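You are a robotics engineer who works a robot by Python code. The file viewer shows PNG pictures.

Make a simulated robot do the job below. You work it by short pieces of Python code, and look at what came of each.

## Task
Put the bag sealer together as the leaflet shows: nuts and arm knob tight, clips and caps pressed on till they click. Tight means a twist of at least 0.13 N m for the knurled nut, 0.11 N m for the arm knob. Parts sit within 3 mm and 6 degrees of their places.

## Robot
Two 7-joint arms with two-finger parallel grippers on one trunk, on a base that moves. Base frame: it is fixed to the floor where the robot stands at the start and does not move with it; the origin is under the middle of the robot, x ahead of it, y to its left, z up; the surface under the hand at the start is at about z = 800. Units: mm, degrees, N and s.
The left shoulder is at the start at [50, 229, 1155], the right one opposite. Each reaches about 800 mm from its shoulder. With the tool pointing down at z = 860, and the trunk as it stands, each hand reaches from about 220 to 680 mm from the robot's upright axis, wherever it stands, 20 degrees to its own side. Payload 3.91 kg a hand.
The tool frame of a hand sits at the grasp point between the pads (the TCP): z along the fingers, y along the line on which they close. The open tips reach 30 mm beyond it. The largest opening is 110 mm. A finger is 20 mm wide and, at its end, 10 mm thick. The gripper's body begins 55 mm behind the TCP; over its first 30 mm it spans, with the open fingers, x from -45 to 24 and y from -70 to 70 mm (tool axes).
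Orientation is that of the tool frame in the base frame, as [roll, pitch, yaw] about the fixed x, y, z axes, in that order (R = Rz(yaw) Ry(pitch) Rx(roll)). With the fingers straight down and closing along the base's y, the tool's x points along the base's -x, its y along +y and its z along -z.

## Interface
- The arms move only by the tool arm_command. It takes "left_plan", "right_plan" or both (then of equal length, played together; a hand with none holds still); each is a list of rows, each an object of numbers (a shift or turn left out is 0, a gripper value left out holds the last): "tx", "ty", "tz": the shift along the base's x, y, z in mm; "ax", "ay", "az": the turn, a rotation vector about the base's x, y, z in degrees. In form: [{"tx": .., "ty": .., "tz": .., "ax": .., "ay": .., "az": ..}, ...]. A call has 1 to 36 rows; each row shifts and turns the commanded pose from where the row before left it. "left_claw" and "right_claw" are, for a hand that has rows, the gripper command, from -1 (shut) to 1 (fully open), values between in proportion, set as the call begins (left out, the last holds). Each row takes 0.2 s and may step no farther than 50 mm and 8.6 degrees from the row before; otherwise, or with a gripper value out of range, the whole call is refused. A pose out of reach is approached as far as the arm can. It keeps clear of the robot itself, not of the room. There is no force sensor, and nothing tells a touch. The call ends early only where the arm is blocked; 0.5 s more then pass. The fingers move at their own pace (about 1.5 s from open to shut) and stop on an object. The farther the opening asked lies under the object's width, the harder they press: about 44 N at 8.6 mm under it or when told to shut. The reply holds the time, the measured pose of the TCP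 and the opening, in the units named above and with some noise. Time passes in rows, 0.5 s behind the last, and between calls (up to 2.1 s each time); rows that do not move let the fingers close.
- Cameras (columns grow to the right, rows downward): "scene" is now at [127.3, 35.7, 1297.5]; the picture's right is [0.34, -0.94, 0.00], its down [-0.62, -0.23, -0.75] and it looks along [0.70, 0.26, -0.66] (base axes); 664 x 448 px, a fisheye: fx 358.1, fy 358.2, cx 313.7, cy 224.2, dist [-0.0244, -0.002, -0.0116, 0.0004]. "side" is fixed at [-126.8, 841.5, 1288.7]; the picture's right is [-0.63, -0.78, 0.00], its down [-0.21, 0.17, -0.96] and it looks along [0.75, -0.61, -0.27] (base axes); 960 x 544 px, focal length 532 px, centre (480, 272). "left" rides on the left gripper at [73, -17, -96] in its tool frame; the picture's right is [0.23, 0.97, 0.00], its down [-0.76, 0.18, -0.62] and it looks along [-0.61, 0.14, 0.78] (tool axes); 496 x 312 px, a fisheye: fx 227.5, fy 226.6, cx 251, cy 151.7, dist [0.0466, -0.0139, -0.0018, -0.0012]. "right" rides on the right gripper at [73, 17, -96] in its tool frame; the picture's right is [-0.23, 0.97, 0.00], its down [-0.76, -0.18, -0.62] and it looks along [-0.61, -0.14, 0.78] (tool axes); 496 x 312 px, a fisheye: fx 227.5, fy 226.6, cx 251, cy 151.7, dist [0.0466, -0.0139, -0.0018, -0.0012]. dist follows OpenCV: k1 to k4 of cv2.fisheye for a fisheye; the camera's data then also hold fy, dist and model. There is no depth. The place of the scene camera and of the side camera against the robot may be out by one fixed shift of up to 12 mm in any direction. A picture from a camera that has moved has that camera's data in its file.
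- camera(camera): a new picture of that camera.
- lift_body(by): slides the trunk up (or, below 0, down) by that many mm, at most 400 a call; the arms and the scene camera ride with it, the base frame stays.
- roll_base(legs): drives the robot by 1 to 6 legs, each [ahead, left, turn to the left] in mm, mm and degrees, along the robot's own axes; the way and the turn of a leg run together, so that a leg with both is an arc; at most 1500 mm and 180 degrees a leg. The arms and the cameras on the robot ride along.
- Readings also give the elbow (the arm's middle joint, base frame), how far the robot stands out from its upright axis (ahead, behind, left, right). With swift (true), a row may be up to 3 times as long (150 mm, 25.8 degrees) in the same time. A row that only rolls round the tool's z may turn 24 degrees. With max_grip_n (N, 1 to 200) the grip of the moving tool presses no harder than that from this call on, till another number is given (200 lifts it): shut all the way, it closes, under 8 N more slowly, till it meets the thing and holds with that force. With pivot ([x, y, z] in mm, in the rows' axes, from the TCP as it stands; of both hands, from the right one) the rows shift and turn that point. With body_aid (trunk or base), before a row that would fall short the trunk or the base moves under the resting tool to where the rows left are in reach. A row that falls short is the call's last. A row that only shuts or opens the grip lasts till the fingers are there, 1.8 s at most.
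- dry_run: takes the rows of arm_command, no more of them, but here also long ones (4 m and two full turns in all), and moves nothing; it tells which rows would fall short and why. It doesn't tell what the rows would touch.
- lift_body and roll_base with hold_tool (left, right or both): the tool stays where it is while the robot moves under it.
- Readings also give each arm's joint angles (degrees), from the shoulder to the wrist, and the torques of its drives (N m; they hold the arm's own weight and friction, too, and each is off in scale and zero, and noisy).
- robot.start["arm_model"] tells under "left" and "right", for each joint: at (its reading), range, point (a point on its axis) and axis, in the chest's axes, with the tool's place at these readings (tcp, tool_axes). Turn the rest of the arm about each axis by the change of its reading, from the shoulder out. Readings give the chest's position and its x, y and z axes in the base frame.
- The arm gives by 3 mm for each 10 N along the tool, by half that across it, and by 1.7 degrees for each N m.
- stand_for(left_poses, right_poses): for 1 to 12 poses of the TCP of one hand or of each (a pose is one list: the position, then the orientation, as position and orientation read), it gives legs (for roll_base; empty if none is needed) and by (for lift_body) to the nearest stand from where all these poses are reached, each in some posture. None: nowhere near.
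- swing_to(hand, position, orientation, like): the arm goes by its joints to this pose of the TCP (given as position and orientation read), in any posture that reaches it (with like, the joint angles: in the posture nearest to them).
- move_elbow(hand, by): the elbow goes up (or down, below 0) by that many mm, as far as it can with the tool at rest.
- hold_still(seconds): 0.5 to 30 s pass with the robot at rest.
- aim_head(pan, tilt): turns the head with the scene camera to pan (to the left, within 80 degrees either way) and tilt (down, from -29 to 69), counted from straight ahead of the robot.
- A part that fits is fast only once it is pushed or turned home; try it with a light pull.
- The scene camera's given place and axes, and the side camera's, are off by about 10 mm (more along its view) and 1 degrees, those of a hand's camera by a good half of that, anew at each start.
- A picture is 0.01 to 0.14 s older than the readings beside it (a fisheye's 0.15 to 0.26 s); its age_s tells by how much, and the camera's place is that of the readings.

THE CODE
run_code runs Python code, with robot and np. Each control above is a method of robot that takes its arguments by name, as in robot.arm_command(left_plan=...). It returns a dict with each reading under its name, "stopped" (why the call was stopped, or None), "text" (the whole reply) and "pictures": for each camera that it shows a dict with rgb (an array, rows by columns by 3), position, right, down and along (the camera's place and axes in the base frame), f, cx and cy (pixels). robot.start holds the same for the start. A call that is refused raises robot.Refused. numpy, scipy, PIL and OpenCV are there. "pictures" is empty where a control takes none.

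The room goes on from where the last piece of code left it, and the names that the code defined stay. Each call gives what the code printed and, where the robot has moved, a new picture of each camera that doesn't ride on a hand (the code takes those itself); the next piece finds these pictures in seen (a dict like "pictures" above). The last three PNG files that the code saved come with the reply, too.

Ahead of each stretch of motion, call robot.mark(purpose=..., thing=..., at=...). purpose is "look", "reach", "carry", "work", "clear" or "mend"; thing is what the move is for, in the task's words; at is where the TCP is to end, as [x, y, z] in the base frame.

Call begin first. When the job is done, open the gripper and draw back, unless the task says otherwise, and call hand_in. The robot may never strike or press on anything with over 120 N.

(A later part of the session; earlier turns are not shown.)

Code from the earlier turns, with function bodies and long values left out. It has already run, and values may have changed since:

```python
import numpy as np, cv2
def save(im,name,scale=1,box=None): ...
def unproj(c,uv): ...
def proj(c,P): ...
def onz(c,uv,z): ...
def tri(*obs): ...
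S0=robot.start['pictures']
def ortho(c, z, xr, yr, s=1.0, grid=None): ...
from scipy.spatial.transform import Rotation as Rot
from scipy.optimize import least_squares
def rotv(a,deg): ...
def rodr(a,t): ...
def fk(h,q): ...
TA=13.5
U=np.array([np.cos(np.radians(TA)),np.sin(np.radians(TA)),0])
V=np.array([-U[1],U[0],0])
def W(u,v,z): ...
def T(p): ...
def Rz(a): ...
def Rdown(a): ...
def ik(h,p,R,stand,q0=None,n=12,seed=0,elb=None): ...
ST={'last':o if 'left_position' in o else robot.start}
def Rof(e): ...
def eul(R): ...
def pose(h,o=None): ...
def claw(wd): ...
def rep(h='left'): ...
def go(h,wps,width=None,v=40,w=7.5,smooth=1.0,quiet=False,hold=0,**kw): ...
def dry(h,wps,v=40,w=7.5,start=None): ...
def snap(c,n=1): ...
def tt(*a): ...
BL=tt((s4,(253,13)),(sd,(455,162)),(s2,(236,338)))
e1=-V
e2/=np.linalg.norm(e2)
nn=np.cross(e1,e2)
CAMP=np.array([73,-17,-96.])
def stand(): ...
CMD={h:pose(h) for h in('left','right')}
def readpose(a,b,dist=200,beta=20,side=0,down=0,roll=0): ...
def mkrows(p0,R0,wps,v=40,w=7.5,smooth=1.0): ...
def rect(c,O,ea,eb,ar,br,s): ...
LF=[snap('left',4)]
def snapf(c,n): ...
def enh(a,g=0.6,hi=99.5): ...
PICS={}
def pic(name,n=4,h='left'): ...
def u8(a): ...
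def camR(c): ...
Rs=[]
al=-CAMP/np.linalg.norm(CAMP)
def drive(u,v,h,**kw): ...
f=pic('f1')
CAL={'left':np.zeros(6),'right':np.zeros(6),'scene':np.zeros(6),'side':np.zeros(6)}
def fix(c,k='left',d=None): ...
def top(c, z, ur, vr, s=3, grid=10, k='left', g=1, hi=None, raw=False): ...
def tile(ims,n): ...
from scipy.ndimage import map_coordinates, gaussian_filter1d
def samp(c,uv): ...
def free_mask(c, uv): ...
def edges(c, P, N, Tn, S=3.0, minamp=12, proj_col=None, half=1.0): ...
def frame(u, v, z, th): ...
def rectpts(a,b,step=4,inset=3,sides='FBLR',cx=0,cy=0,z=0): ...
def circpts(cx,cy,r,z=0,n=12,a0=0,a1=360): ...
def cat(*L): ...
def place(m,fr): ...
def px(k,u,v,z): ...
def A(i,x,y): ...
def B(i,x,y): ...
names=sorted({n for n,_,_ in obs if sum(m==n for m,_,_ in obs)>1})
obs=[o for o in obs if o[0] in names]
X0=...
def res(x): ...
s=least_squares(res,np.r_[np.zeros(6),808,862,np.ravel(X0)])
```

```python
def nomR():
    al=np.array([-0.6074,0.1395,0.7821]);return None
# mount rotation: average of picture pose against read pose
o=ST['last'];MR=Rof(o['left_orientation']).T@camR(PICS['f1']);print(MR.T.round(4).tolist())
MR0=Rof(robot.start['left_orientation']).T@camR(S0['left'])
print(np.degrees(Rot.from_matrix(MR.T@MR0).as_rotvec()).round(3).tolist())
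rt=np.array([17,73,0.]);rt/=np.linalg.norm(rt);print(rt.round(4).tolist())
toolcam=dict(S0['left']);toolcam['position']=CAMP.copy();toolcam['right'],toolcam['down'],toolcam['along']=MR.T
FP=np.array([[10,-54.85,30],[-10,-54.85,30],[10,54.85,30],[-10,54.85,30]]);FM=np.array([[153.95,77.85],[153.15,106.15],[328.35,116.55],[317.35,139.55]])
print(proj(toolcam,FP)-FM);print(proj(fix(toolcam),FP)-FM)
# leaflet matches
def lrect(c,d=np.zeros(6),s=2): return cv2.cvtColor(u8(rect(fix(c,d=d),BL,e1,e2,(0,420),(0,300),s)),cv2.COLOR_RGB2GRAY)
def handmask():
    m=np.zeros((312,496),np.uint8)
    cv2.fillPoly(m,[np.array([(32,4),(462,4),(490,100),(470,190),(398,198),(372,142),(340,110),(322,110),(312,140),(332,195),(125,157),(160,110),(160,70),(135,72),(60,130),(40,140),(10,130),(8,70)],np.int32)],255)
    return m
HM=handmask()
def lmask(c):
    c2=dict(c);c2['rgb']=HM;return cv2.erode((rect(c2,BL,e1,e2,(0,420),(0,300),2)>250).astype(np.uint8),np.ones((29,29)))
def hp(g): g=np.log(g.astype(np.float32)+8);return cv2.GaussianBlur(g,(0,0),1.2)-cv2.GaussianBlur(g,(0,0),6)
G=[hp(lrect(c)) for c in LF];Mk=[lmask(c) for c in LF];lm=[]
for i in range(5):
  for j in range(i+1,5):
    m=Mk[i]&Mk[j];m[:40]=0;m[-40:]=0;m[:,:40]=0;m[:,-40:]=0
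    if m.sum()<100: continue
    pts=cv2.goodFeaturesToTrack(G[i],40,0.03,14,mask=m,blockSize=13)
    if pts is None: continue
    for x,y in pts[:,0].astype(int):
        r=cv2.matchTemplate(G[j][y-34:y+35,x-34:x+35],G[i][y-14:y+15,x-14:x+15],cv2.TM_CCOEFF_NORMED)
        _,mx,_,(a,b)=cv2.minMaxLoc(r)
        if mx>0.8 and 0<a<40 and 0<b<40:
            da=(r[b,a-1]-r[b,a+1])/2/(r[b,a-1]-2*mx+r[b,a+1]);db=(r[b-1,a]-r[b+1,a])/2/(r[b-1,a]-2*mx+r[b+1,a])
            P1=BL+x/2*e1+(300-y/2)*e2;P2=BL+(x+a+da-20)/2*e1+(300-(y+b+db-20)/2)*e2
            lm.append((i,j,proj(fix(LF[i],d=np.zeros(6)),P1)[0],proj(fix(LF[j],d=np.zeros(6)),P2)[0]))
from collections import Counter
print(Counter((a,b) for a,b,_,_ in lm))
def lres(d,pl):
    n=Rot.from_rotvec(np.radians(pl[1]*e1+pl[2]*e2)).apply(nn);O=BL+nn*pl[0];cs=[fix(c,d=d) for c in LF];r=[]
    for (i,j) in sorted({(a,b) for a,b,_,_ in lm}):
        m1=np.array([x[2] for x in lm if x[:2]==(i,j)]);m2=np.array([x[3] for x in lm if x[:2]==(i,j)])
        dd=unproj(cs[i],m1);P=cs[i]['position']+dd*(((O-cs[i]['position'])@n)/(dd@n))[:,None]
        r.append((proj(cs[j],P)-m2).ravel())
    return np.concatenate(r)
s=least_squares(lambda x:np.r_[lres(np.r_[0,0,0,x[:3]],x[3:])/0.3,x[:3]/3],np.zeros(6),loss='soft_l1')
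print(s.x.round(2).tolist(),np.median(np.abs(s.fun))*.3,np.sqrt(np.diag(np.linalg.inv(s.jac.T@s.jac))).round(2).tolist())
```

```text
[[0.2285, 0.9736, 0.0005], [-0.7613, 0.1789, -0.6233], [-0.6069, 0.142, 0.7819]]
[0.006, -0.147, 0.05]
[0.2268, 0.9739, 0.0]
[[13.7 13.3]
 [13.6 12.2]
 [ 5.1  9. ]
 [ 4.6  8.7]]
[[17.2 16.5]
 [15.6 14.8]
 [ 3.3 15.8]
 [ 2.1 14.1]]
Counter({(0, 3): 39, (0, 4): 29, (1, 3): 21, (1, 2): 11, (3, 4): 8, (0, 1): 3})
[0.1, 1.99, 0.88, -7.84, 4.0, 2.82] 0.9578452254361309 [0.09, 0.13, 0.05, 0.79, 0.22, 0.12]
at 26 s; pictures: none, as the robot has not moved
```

```python
keys=sorted({(a,b) for a,b,_,_ in lm})
def showres(r):
    r=r.reshape(-1,2);k=0
    for key in keys:
        n=sum(x[:2]==key for x in lm);q=r[k:k+n];k+=n
        print(key,n,'median',np.median(q,0).round(2).tolist(),'mad',np.median(np.abs(q-np.median(q,0)),0).round(2).tolist())
showres(lres(np.r_[0,0,0,s.x[:3]],s.x[3:]))
print([T(c['position']).tolist() for c in LF])
print([c['age_s'] for c in LF])
ims=[]
for c in (LF[0],LF[3],LF[4],LF[1]):
    ims.append(enh(rect(fix(c,d=np.r_[0,0,0,s.x[:3]]),BL+nn*s.x[3],e1,e2,(0,420),(0,300),1.8),0.6))
save(tile(ims,2),'a.png')
s=least_squares(lambda x:np.r_[(proj(fix(toolcam,d=x),FP)-FM).ravel()/0.4,x[:3]/6,x[3:]/0.7],np.zeros(6));print(s.x.round(2).tolist(),s.fun.round(1))
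```

```text
(0, 1) 3 median [-1.9, -5.45] mad [0.2, 0.15]
(0, 3) 39 median [-0.41, 0.89] mad [0.33, 0.63]
(0, 4) 29 median [1.58, 1.81] mad [0.41, 1.22]
(1, 2) 11 median [4.21, -1.42] mad [0.54, 0.17]
(1, 3) 21 median [-0.05, -0.2] mad [0.17, 0.85]
(3, 4) 8 median [2.1, -0.83] mad [0.13, 0.23]
[[705.3790554956292, -31.74457541209005, 1462.0], [701.7152011229214, -187.08122971858526, 1447.5], [663.2441115921242, -233.3795587414927, 1350.8], [659.7728298960398, -100.90903295033257, 1353.9], [666.9204403943817, 37.23944392930587, 1374.3]]
[0.211, 0.212, 0.195, 0.206, 0.206]
[5.82, 4.2, 8.34, -0.67, 0.26, -0.73] [ 0.  -0.6  0.5  1.1  1.2 -1.8 -1.8  1.6  1.   0.7  1.4 -1.   0.4 -1. ]
at 26 s; pictures: a.png
```

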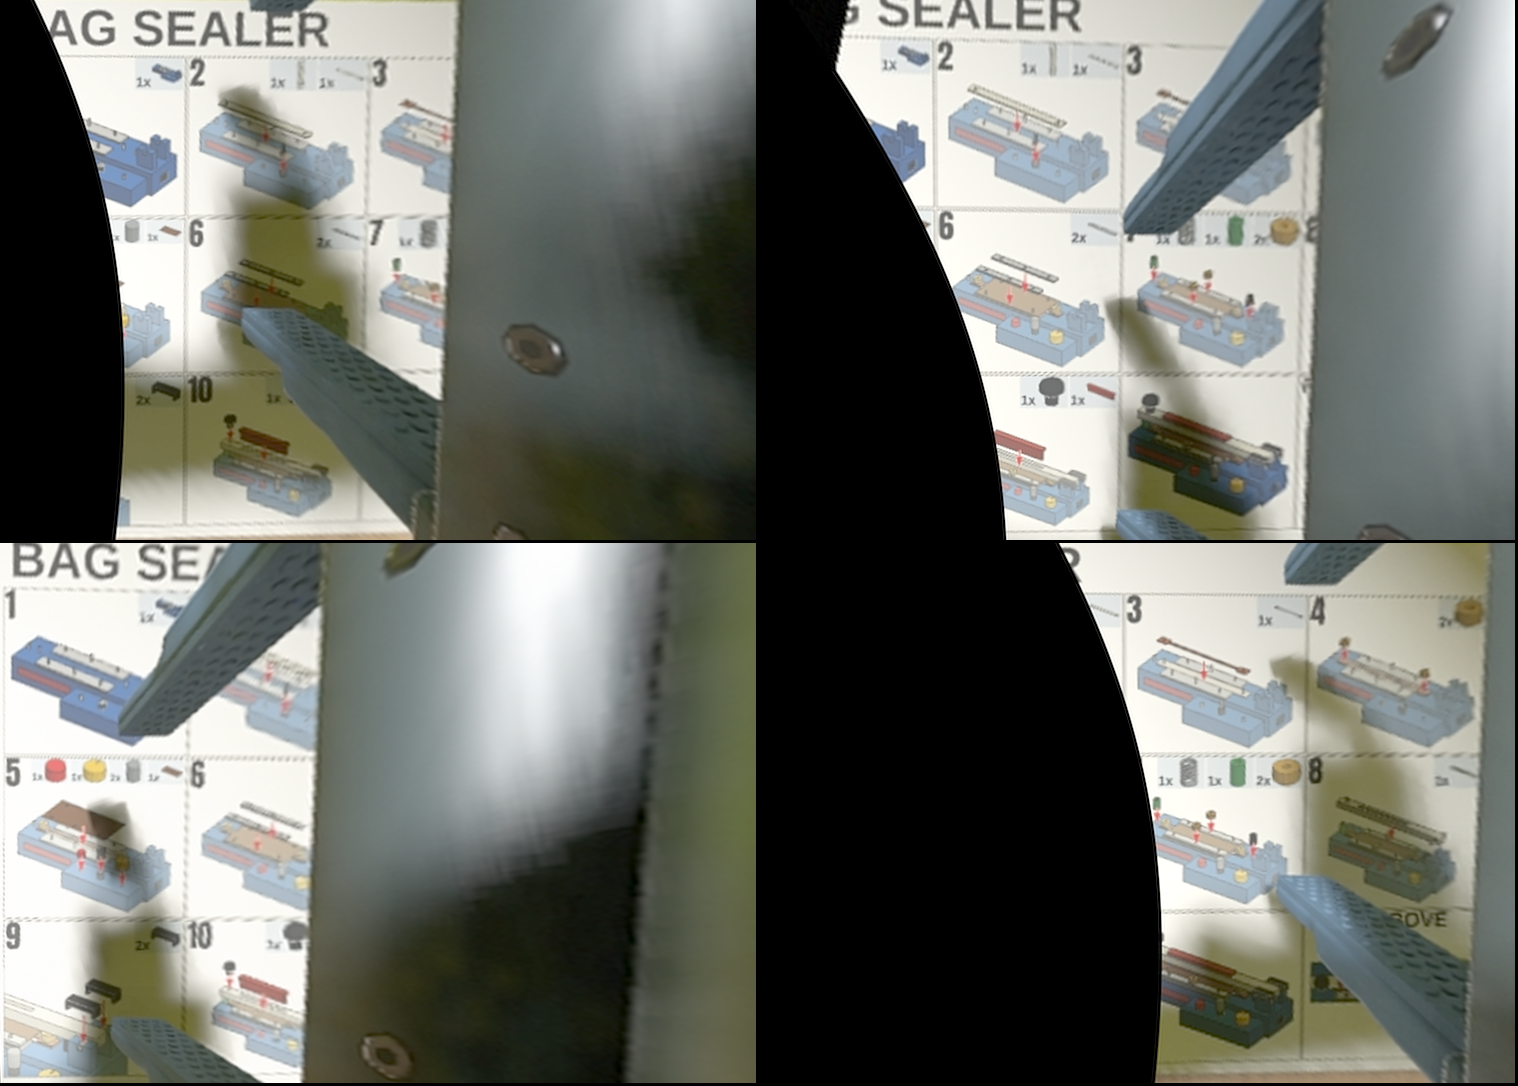

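```python
def onleaf(c,m,d=np.zeros(6)):
    c=fix(c,d=d);dd=unproj(c,m);P=c['position']+dd*(((BL-c['position'])@nn)/(dd@nn))[:,None];return np.c_[(P-BL)@e1,(P-BL)@e2]
for key in keys:
    m1=np.array([x[2] for x in lm if x[:2]==key]);m2=np.array([x[3] for x in lm if x[:2]==key])
    a=onleaf(LF[key[0]],m1);b=onleaf(LF[key[1]],m2)
    o_=np.argsort(a[:,1])[::max(1,len(a)//7)]
    print(key,[(a[i].round(0).tolist(),(b-a)[i].round(1).tolist()) for i in o_])
for c in LF: print([round(float((c['position']-BL)@e),1) for e in(e1,e2,nn)],camR(c)[:,2].round(4).tolist())
ps=[robot.camera(camera='left')['pictures']['left'] for _ in range(6)]
for p in ps: print(p['position'].tolist(),p['along'].tolist(),p['right'].tolist())
print(robot.camera(camera='left')['text'])
save(tile([enh(rect(c,BL,e1,e2,(0,420),(0,300),1.8),0.6) for c in (LF[0],LF[3],LF[4],LF[1])],2),'a.png')
```

```text
(0, 1) [([220.0, 225.0], [5.2, 3.6]), ([219.0, 232.0], [5.1, 3.5]), ([206.0, 253.0], [5.2, 3.6])]
(0, 3) [([154.0, 27.0], [-1.2, -1.7]), ([151.0, 141.0], [-1.1, -2.1]), ([135.0, 191.0], [-0.8, -2.1]), ([95.0, 210.0], [-0.7, -1.9]), ([147.0, 218.0], [-0.6, -2.6]), ([80.0, 245.0], [-0.7, -1.8]), ([206.0, 253.0], [-0.6, -3.4]), ([118.0, 271.0], [-0.5, -2.4])]
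(0, 4) [([142.0, 44.0], [-2.7, -3.5]), ([113.0, 74.0], [-2.7, -3.3]), ([101.0, 89.0], [-2.8, -3.2]), ([113.0, 133.0], [-2.8, -3.7]), ([101.0, 164.0], [-2.9, -3.7]), ([78.0, 266.0], [-2.5, -4.4]), ([46.0, 274.0], [-2.5, -4.0]), ([62.0, 279.0], [-2.8, -4.2])]
(1, 2) [([280.0, 20.0], [4.5, -8.4]), ([294.0, 30.0], [4.5, -8.4]), ([294.0, 40.0], [4.6, -8.4]), ([308.0, 42.0], [4.4, -8.5]), ([291.0, 49.0], [4.6, -8.4]), ([283.0, 51.0], [4.7, -8.4]), ([372.0, 124.0], [3.6, -9.7]), ([282.0, 127.0], [4.6, -9.3]), ([272.0, 131.0], [4.6, -9.3]), ([263.0, 161.0], [4.7, -9.7]), ([253.0, 162.0], [4.8, -9.7])]
(1, 3) [([269.0, 32.0], [-5.8, -6.3]), ([256.0, 44.0], [-5.6, -6.5]), ([240.0, 53.0], [-5.2, -6.5]), ([237.0, 109.0], [-5.6, -6.5]), ([256.0, 122.0], [-6.0, -6.6]), ([243.0, 138.0], [-5.8, -6.6]), ([278.0, 162.0], [-6.3, -6.8])]
(3, 4) [([135.0, 104.0], [-2.1, -1.7]), ([138.0, 112.0], [-2.0, -1.8]), ([139.0, 125.0], [-2.7, -1.7]), ([126.0, 130.0], [-2.0, -1.8]), ([144.0, 135.0], [-2.0, -1.9]), ([124.0, 140.0], [-2.1, -1.8]), ([133.0, 146.0], [-2.0, -1.9]), ([135.0, 189.0], [-2.4, -2.0])]
[56.2, 190.5, 177.3] [0.869, -0.4153, -0.2689]
[211.5, 176.0, 173.3] [0.8693, -0.4139, -0.27]
[257.8, 73.0, 159.0] [0.8697, -0.4149, -0.2674]
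[125.4, 73.9, 163.5] [0.8684, -0.4176, -0.2675]
[-12.8, 95.2, 167.4] [0.8678, -0.418, -0.2687]
[479.1, 254.8, 1094.4] [0.5788, -0.2366, -0.7803] [0.3729, 0.9279, -0.0047]
[479.1, 254.8, 1094.4] [0.5788, -0.2366, -0.7803] [0.3729, 0.9279, -0.0047]
[479.1, 254.8, 1094.4] [0.5788, -0.2366, -0.7803] [0.3729, 0.9279, -0.0047]
[479.1, 254.8, 1094.4] [0.5788, -0.2366, -0.7803] [0.3729, 0.9279, -0.0047]
[479.1, 254.8, 1094.4] [0.5788, -0.2366, -0.7803] [0.3729, 0.9279, -0.0047]
[479.1, 254.8, 1094.4] [0.5788, -0.2366, -0.7803] [0.3729, 0.9279, -0.0047]
taken
at 26 s; pictures: a.png
```

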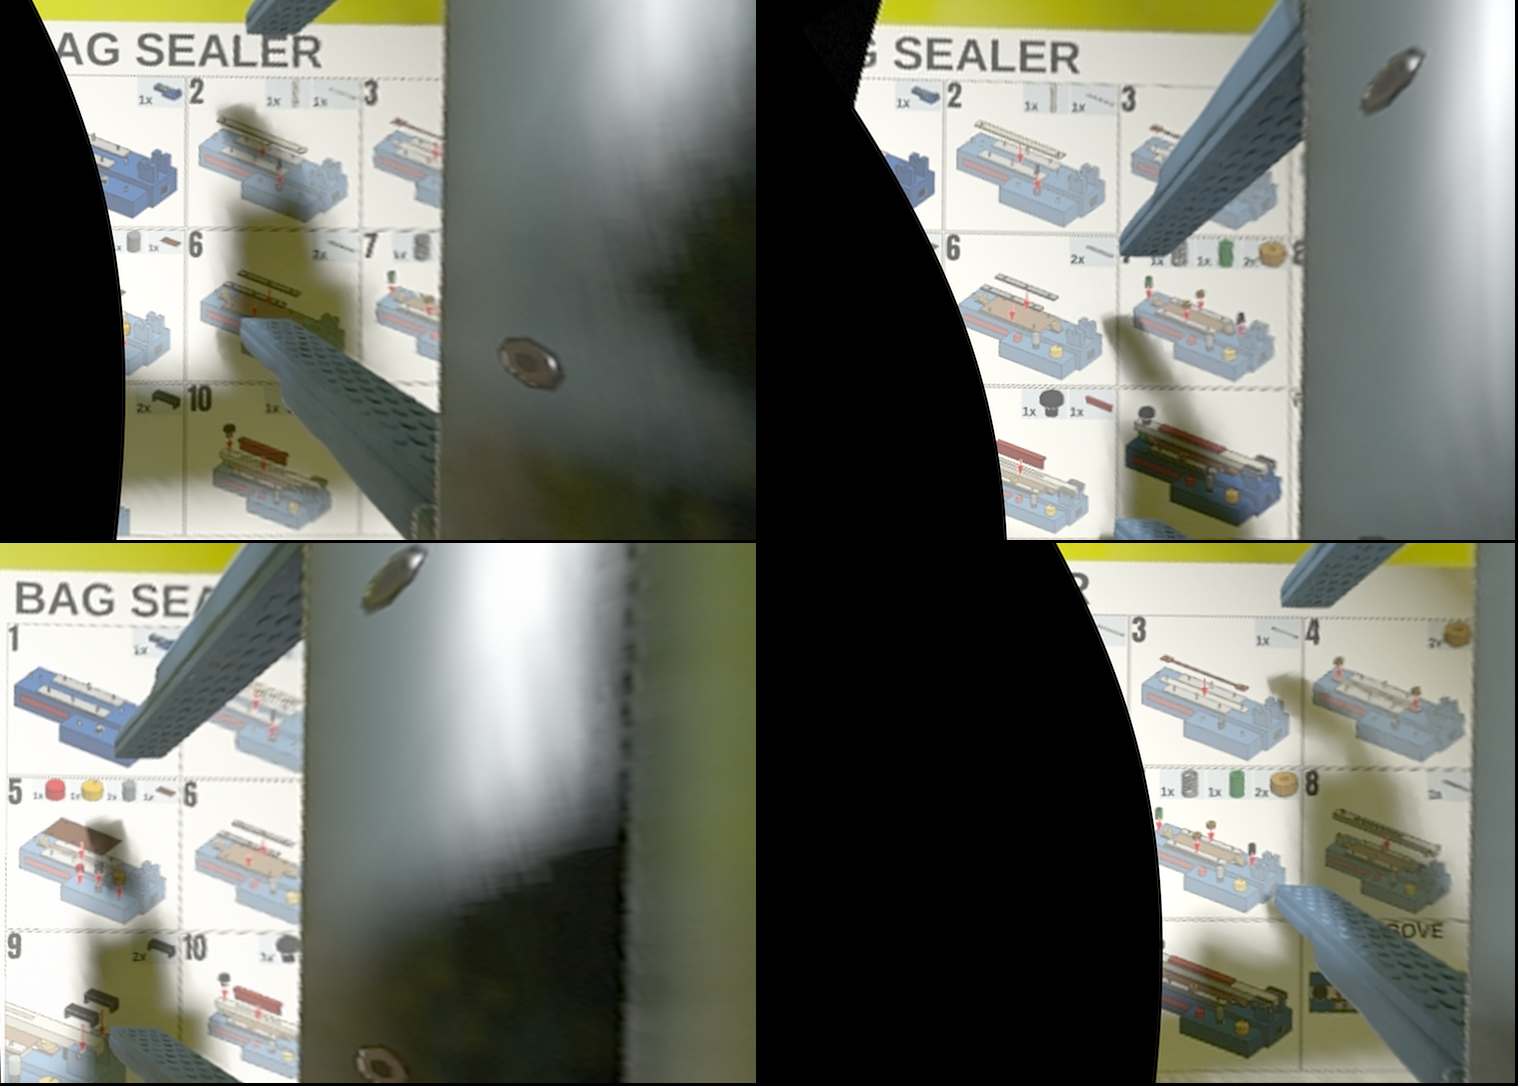

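```python
old=PICS['f1'];print(old['position'])
g=snapf('left',3)
def rest(t=0.6,h='left',quiet=False):
    o=robot.hold_still(seconds=t);ST['last']=o
    if not quiet: rep(h)
    return o
rest(1.0)
f=pic('f1')
print(f['position'])
def shift(a,b,box=(150,0,350,70)):
    A=cv2.cvtColor(a['rgb'].astype(np.float32),cv2.COLOR_RGB2GRAY)[box[1]:box[3],box[0]:box[2]];B=cv2.cvtColor(b['rgb'].astype(np.float32),cv2.COLOR_RGB2GRAY)[box[1]:box[3],box[0]:box[2]]
    w=np.eye(2,3,dtype=np.float32);return cv2.findTransformECC(A,B,w,cv2.MOTION_TRANSLATION)[1][:,2].round(2).tolist()
print(shift(old,g),shift(g,f),shift(old,f))
```

```text
[ 479.1  254.8 1094.4]
t=27.4 uvz=[586.3  93.5 999.5] err=[-0.2  0.   0.1] rerr=[0.0, 0.0, 0.0] yaw=131.40 w=109.7 q=[-35.4, 104.9, 9.6, 121.6, 86.8, -60.8, 22.4] elb=[ 481.8  335.1 1333. ] tq=[6.75, 10.45, 4.21, 0.21, 0.05, -0.01, 0.0] stop=None
[ 478.8  254.9 1094.5]
[0.029999999329447746, 0.0] [-1.2300000190734863, 1.7000000476837158] [-1.2100000381469727, 1.690000057220459]
at 27 s; pictures: scene, side
```

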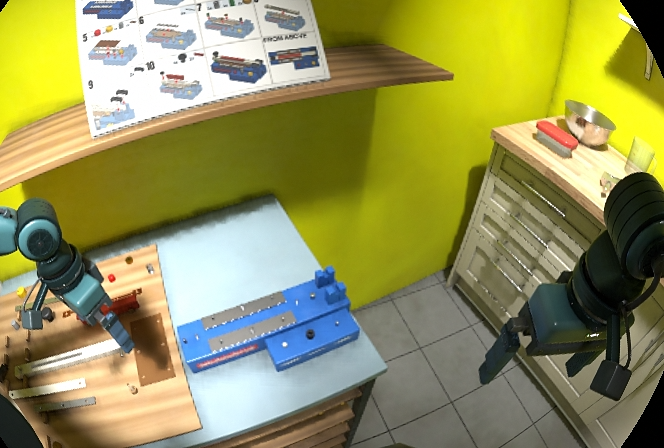

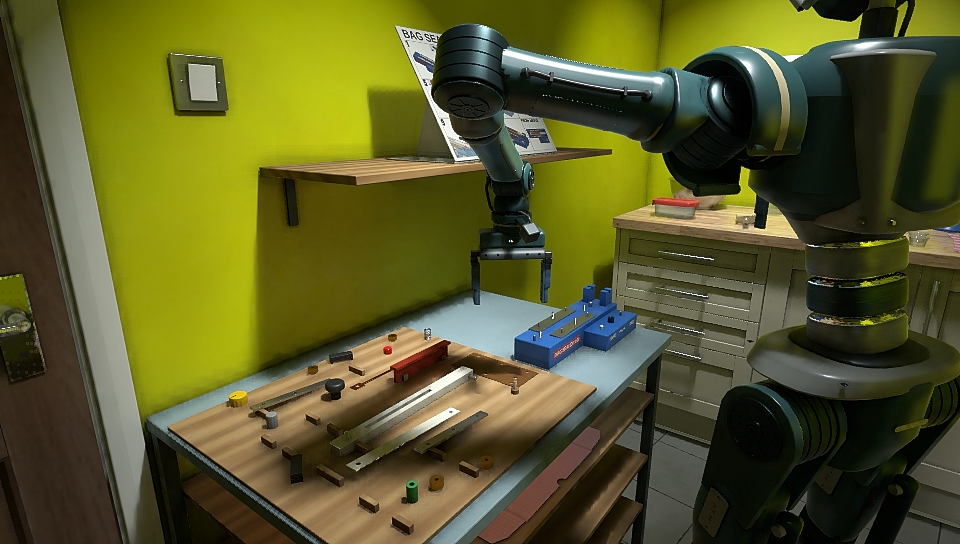

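```python
robot.mark(purpose="reach",thing="fuse",at=W(550,114,850).tolist())
o=robot.move_elbow(hand='left',by=-190);ST['last']=o;rep();CMD['left']=pose('left')
go('left',[(W(560,114,915),Rdown(175))],hold=3)
f=pic('f2');save(u8(f['rgb']),'a.png',3,(0,0,496,220))
```

```text
t=28.5 uvz=[586.1  93.7 999.2] err=[-0.5  0.2 -0.2] rerr=[0.08, 0.07, -0.1] yaw=131.30 w=109.7 q=[-55.5, 95.8, 35.4, 121.7, 82.2, -71.0, 21.3] elb=[ 468.5  352.7 1287.1] tq=[7.08, 7.12, 4.83, 1.02, -0.04, -0.11, -0.03] stop=None
t=30.6 uvz=[560.  115.8 914.8] err=[-0.   1.8 -0.2] rerr=[-0.1, 0.01, -0.1] yaw=174.90 w=109.7 q=[-55.5, 105.3, 12.2, 119.8, 73.2, -47.6, 73.3] elb=[ 496.6  325.2 1312.4] tq=[7.13, 6.6, 3.74, 1.07, 0.05, -0.09, -0.08] stop=None
at 31 s; pictures: scene, side, a.png
```

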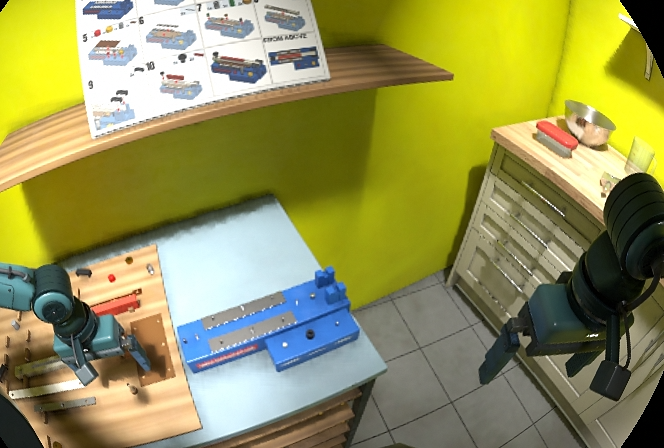

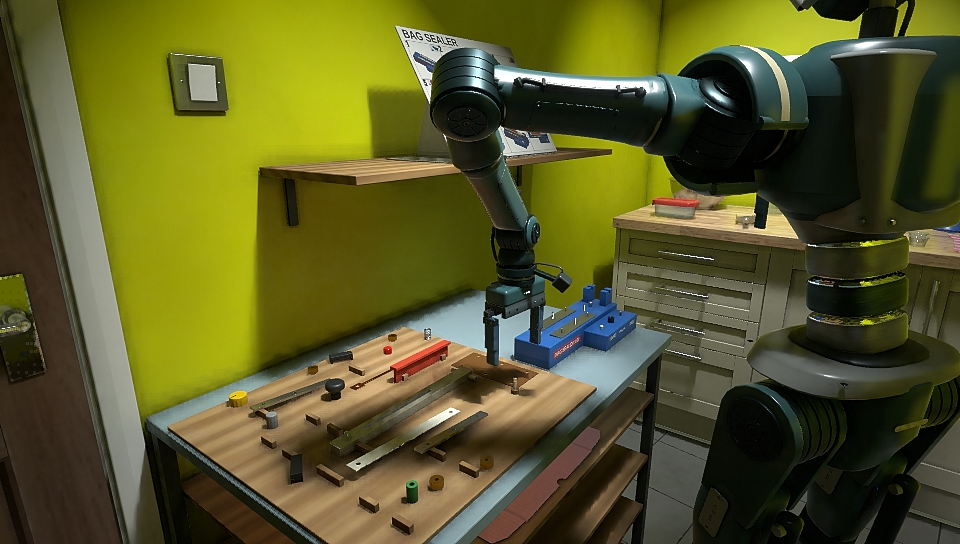

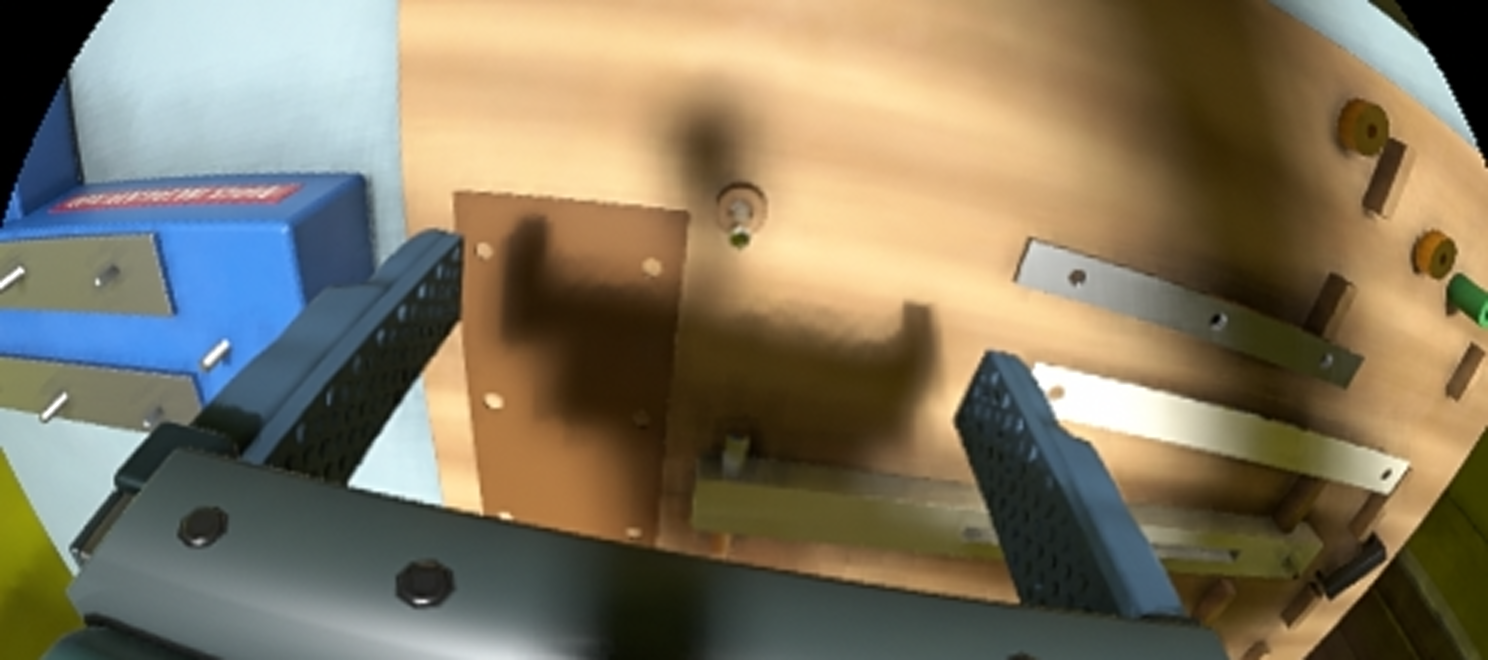

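```python
def blob(c,uv,z,r,k='left',it=3,ring=(1.45,2.0)):
    # centroid of a round spot of radius r (mm) lying in the plane z; returns pixel
    cc=fix(c,k);P=onz(cc,uv,z)[0];s=6;R=r*ring[1]+1
    g=np.arange(-R,R+1e-6,1/s);A,B=np.meshgrid(g,g);rr=np.hypot(A,B)
    for _ in range(it):
        Q=P+A.reshape(-1,1)*U+B.reshape(-1,1)*V
        im=samp(c,proj(cc,Q)).reshape(A.shape+(3,))
        m=(rr>r*ring[0])&(rr<r*ring[1]);X=np.c_[np.ones(m.sum()),A[m],B[m]]
        co=np.linalg.lstsq(X,im[m],rcond=None)[0];bg=co[0]+A[...,None]*co[1]+B[...,None]*co[2]
        df=(im-bg)/np.maximum(bg.mean(-1,keepdims=True),10)
        dirn=df[rr<r*.8].mean(0);dirn/=np.linalg.norm(dirn);wv=df@dirn
        wv=np.clip(wv/np.percentile(wv[rr<r],80)-0.25,0,0.6)*(rr<r*1.6)
        P=P+(wv*A).sum()/wv.sum()*U+(wv*B).sum()/wv.sum()*V
    return proj(cc,P)[0]
def p3(x,y,s=3,ox=0,oy=0): return np.array([(x+.5)/s-.5+ox,(y+.5)/s-.5+oy])
CAL['left']=np.array([5.8,4.2,8.3,-0.67,0.26,-0.73])
raw={'f2':dict(h1=(652,266),h2=(484,249),h3=(642,418),h4=(493,401),h5=(634,532),g1=(1077,276),g2=(1218,320),g3=(1326,361),s1=(1057,392),s2=(1386,473)),
     'f1':dict(h1=(732,143),h2=(628,218),h3=(811,252),h4=(711,317),h5=(879,349),h6=(782,403),w1=(934,492),w2=(1246,330))}
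OB=[]
for k,d in raw.items():
    for n,xy in d.items():
        m=blob(PICS[k],p3(*xy),810,3.0);OB.append((n,k,m));print(k,n,(m-p3(*xy)).round(1),T(onz(fix(PICS[k]),m,810))[0])
save(u8(PICS['L0']['rgb']),'a.png',5,(140,80,410,200));save(u8(PICS['f1']['rgb']),'b.png',3,(0,0,496,220))
save(tile([top(PICS[k],810,(440,720),(0,480),1.6,20) for k in('L0','f1','f2')],2),'c.png')
```

```text
f2 h1 [0.1 0.3] [582.4  90.5 810. ]
f2 h2 [0.1 0.3] [582.3  35.9 810. ]
f2 h3 [-0.4 -0.1] [641.6  90.4 810. ]
f2 h4 [ 0.2 -0.1] [641.8  35.3 810. ]
f2 h5 [-0.2 -0. ] [701.2  89.8 810. ]
f2 g1 [0.  0.2] [561.  226.7 810. ]
f2 g2 [-1.1 -0.4] [562.8 289.5 810. ]
f2 g3 [ 0.8 -0.3] [565.1 360.8 810. ]
f2 s1 [-0.   0.1] [606. 238. 810.]
f2 s2 [-0.   0.4] [614.3 459.  810. ]
f1 h1 [-0.1  0. ] [582.9  88.9 810. ]
f1 h2 [-0.2 -0.4] [583.   33.8 810. ]
f1 h3 [-0.1  0.3] [642.4  88.7 810. ]
f1 h4 [-0.4 -0.4] [642.6  33.7 810. ]
f1 h5 [-0.7 -0.2] [701.3  89.  810. ]
f1 h6 [-0.5 -0.4] [701.5  33.7 810. ]
f1 w1 [-0.9  0. ] [801.4  70.5 810. ]
f1 w2 [-0.9  1. ] [800.5 268.3 810. ]
at 31 s; pictures: a.png, b.png, c.png
```

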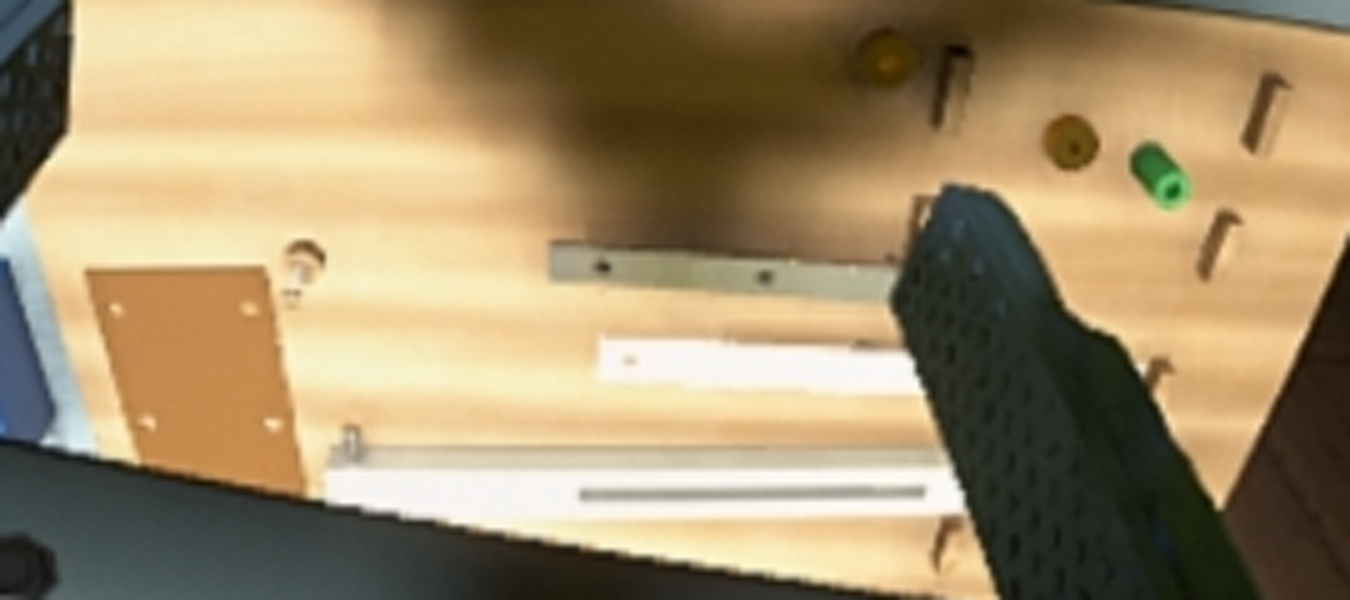

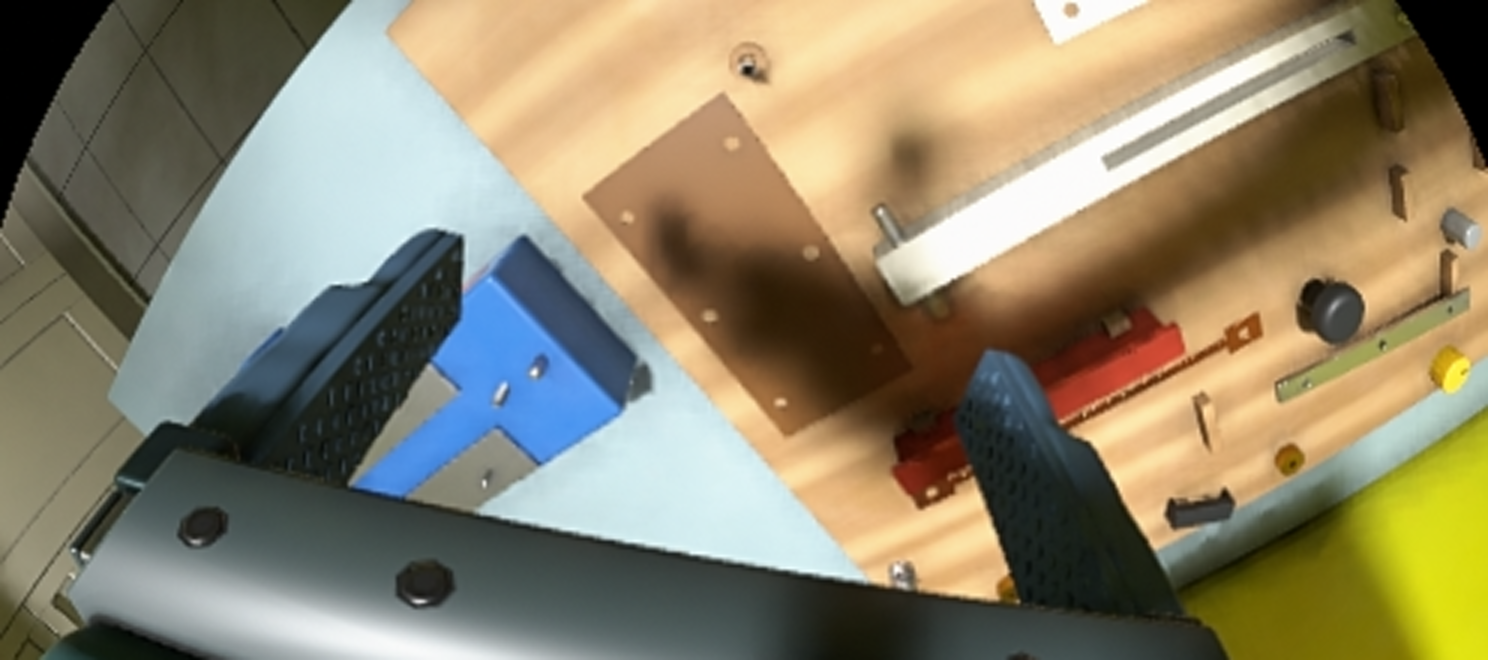

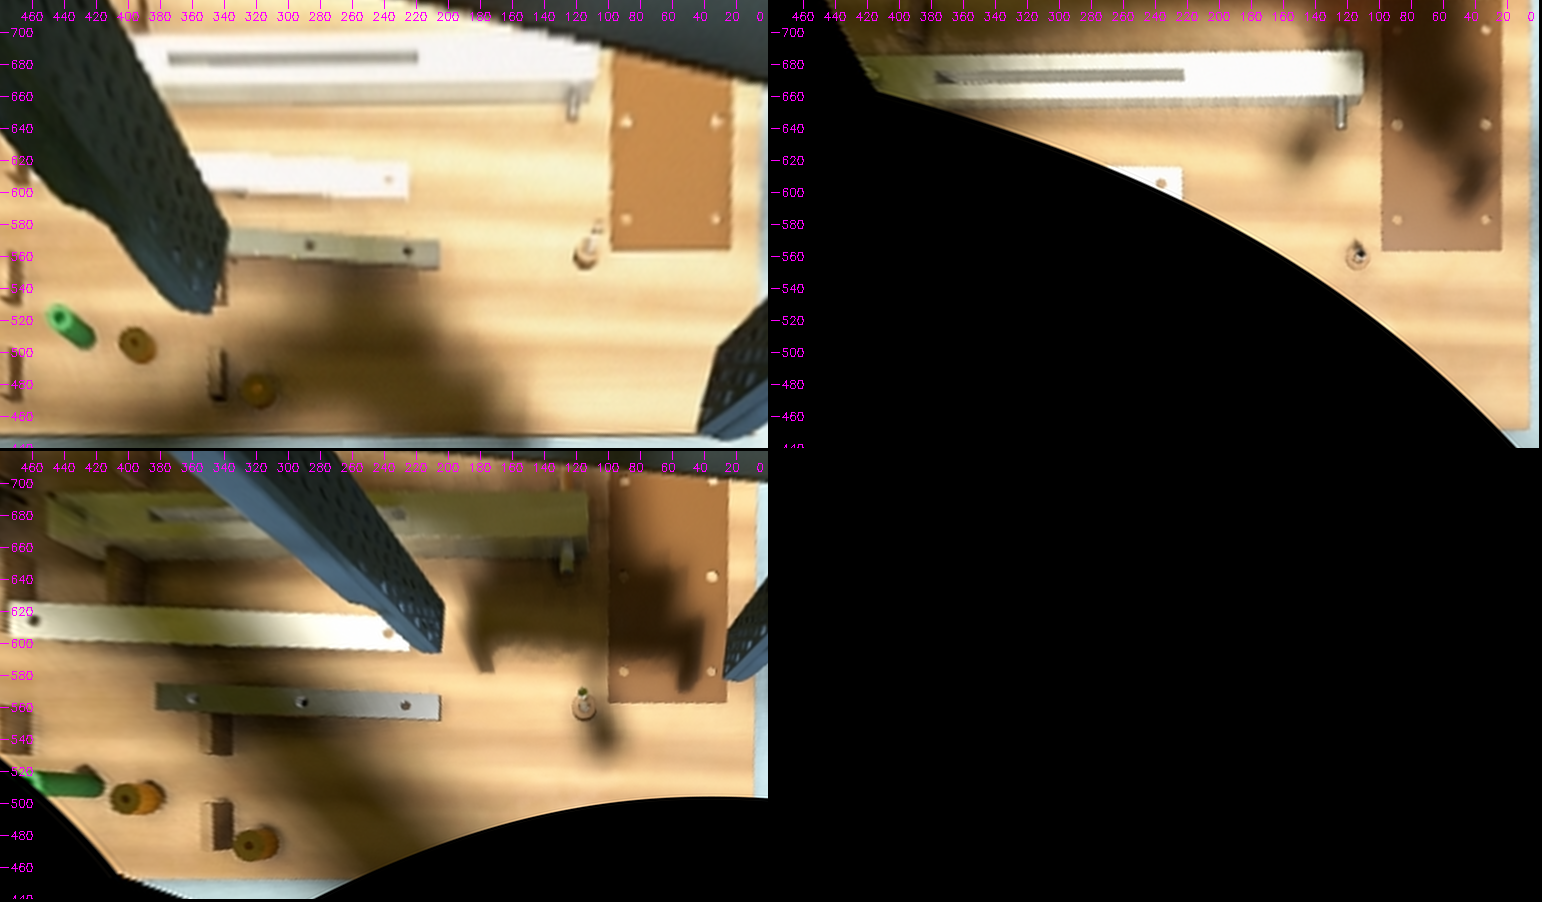

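```python
for n,xy in dict(h2=(115,307),h1=(249,307),h4=(146,422),h3=(272,424),g1=(602,267),g2=(765,276),s1=(629,359)).items():
    m=blob(PICS['L0'],p3(*xy,5,140,80),810,3.0);OB.append((n,'L0',m))
OB.append(('s1','f1',blob(PICS['f1'],p3(1071,10),812,3.0)))
OB=[o for o in OB if not(o[0]=='g2' and o[1]=='f2')]+[('g2','f2',p3(1218,320))]
def bundle(OB,groups={},sig=0.25,show=True,extra=None):
    # groups: name->group sharing one height; per-picture pose noise allowed
    names=sorted({n for n,_,_ in OB if sum(m==n for m,_,_ in OB)>1});ob=[o for o in OB if o[0] in names]
    ks=sorted({k for _,k,_ in ob});X0=[]
    for n in names:
        X0.append(tri(*[(fix(PICS[k]),m) for a,k,m in ob if a==n])[0])
    nk=len(ks)
    def res(x):
        d=x[:6];E=x[6:6+6*nk].reshape(-1,6);X=x[6+6*nk:].reshape(-1,3);r=[]
        for i,k in enumerate(ks):
            c=fix(PICS[k],d=d+E[i]);o=[(names.index(n),m) for n,kk,m in ob if kk==k]
            r.append(((proj(c,X[[a for a,_ in o]])-np.array([m for _,m in o]))/sig).ravel())
        r.append((proj(fix(toolcam,d=d),FP)-FM).ravel()/0.6)
        r.append((E/np.array([.15,.15,.15,.06,.06,.06])).ravel());r.append(d/np.array([8,8,8,1,1,1]))
        for g in groups.values():
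            i=[names.index(n) for n in g if n in names]
            if len(i)>1: r.append((X[i,2]-X[i,2].mean())/0.1)
        return np.concatenate(r)
    s=least_squares(res,np.r_[CAL['left'],np.zeros(6*nk),np.ravel(X0)],loss='soft_l1')
    sg=np.sqrt(np.diag(np.linalg.inv(s.jac.T@s.jac)));X=s.x[6+6*nk:].reshape(-1,3)
    print('cal',s.x[:6].round(2).tolist(),'+-',sg[:6].round(2).tolist(),'rms px',round(np.sqrt(np.mean(s.fun[:2*len(ob)]**2))*sig,2))
    print('fingers',(s.fun[2*len(ob):2*len(ob)+8]*.6).round(1))
    print({k:e.round(2).tolist() for k,e in zip(ks,s.x[6:6+6*nk].reshape(-1,6))})
    if show:
        for n,p,e in zip(names,X,sg[6+6*nk:].reshape(-1,3)): print(n,T(p),e.round(1))
    return s.x[:6].copy(),dict(zip(names,X))
GR={'cloth':['h1','h2','h3','h4','h5','h6']}
d,X=bundle(OB,GR);CAL['left']=d
def crop(c,P,r=20,s=10,k='left',g=0.8):
    uv=proj(fix(c,k),P)[0];x,y=int(round(uv[0])),int(round(uv[1]))
    a=np.pad(c['rgb'],((r,r),(r,r),(0,0)))[y:y+2*r,x:x+2*r]
    return enh(cv2.resize(a.astype(np.float32),None,fx=s,fy=s,interpolation=cv2.INTER_CUBIC),g),(x-r,y-r)
ims=[crop(PICS[k],W(560,114,825),18,14) for k in('L0','f1','f2')];print([i[1] for i in ims])
save(tile([i[0] for i in ims],3),'a.png')
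```

```text
cal [4.23, 5.42, 8.26, -0.18, 0.82, -0.38] +- [0.65, 0.45, 0.58, 0.14, 0.18, 0.23] rms px 0.08
fingers [ 0.1 -0.   0.1  0.8  0.2 -1.1 -0.9  0.4]
{'L0': [-0.0, 0.0, -0.0, -0.01, -0.01, 0.0], 'f1': [0.04, -0.01, 0.01, 0.0, 0.02, 0.03], 'f2': [-0.02, -0.01, -0.03, 0.01, -0.01, -0.02]}
g1 [560.3 228.1 810. ] [0.8 0.9 1.2]
g2 [560.2 287.8 816.2] [0.9 1.  1.1]
h1 [584.   90.6 804. ] [0.8 0.5 1.9]
h2 [583.8  34.5 804. ] [0.8 0.5 1.9]
h3 [644.5  90.5 804. ] [1.2 0.6 1.9]
h4 [644.5  34.4 804. ] [1.2 0.6 1.9]
h5 [704.8  90.4 804. ] [1.7 0.7 1.9]
s1 [606.2 240.3 808.5] [0.9 1.  1.2]
[(179, 120), (230, 5), (226, 58)]
at 31 s; pictures: a.png
```

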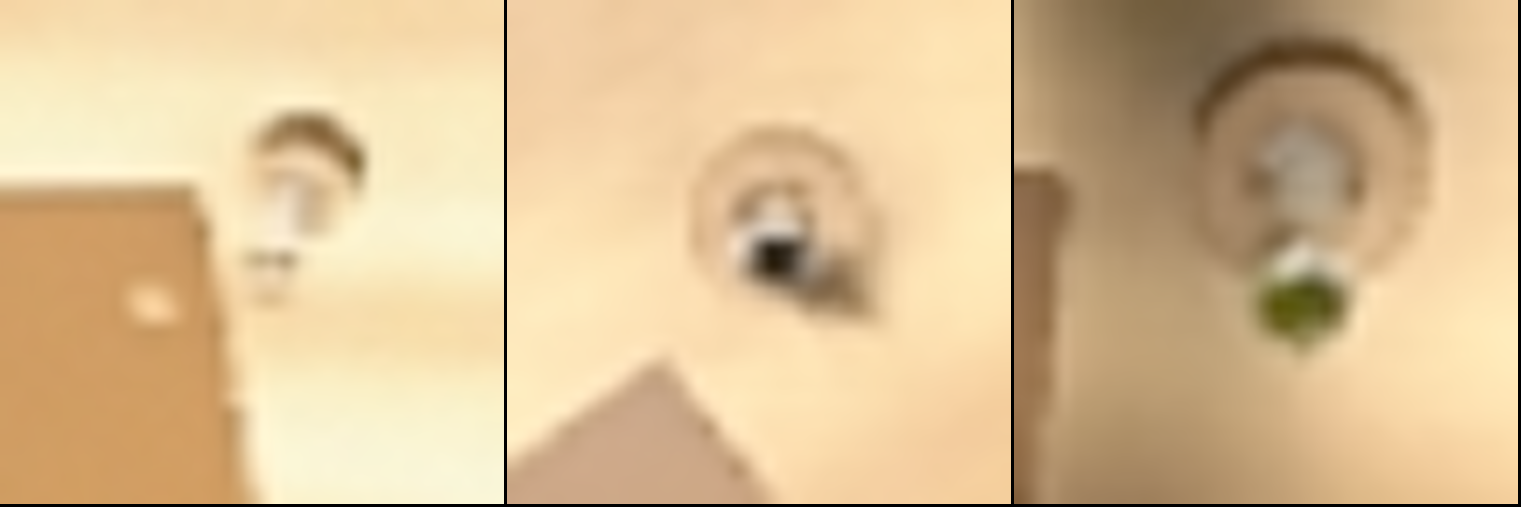

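```python
def tr(*a):
    p,e=tri(*[(fix(PICS[k]),m) for k,m in a]);print(T(p),e);return p
ftop=tr(('f1',(248.6,22.9)),('f2',(246.1,79.3)),('L0',(197.8,139.5)))
tr(('f1',(249.0,20.2)),('f2',(246.6,69.8)),('L0',(200.2,132.6)))
for z in(833,835,837,839): print(z,T(onz(fix(PICS['f2']),(246.1,79.3),z)),T(onz(fix(PICS['f1']),(248.6,22.9),z)))
for z in(811,813,815): print(z,T(onz(fix(PICS['f2']),(246.6,69.8),z)),T(onz(fix(PICS['f1']),(249.0,20.2),z)))
save(tile([top(PICS[k],859,(490,680),(-380,10),3,20) for k in('L1','b1')],1),'a.png')
st=stand()
for p,R in[(W(560,114,890),Rdown(150)),(W(530,-215,930),Rdown(120)),(W(530,-215,930),Rdown(150)),(W(606,380,860),Rdown(90))]:
    r=ik('left',p,R,st,q0=np.array([30,50,-30,100,70,-70,20.]),n=1,elb=1180)
    print([(x[0].round(0).tolist(),T(x[1]).round(0).tolist()) for x in r[:3]])
dry('left',[(W(560,114,860),Rdown(175)),(W(550,90,930),Rdown(165)),(W(530,-215,930),Rdown(130))])
```

```text
[559.7 115.7 832.2] [0.7, 0.7, 0.5]
[559.2 116.1 810.1] [0.5, 0.3, 0.5]
833 [[560.1 115.9 833. ]] [[559.2 115.2 833. ]]
835 [[559.3 115.8 835. ]] [[559.  115.3 835. ]]
837 [[558.6 115.7 837. ]] [[558.8 115.5 837. ]]
839 [[557.9 115.6 839. ]] [[558.6 115.6 839. ]]
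811 [[559.2 115.9 811. ]] [[558.8 115.8 811. ]]
813 [[558.5 115.8 813. ]] [[558.7 116.  813. ]]
815 [[557.9 115.7 815. ]] [[558.5 116.1 815. ]]
[([-10.0, 73.0, -20.0, 117.0, 60.0, -72.0, 36.0], [429.0, 365.0, 1181.0])]
[([69.0, 27.0, -91.0, 92.0, 71.0, -80.0, 39.0], [557.0, 79.0, 1177.0])]
[([69.0, 27.0, -91.0, 92.0, 71.0, -80.0, 69.0], [557.0, 79.0, 1177.0])]
[([86.0, 100.0, -134.0, 82.0, 100.0, -43.0, -79.0], [400.0, 399.0, 1269.0])]
left hand would fall short: row 8, 9, 10, 11, 12 (row 8: joint 1, 2 at its end (1 is at the shoulder); short by 29.0 mm and 3.0 degrees; another posture of the arm reaches the last pose; with body_aid the robot looks for a place from which the rows are in reach)
at 31 s; pictures: scene, side, a.png
```

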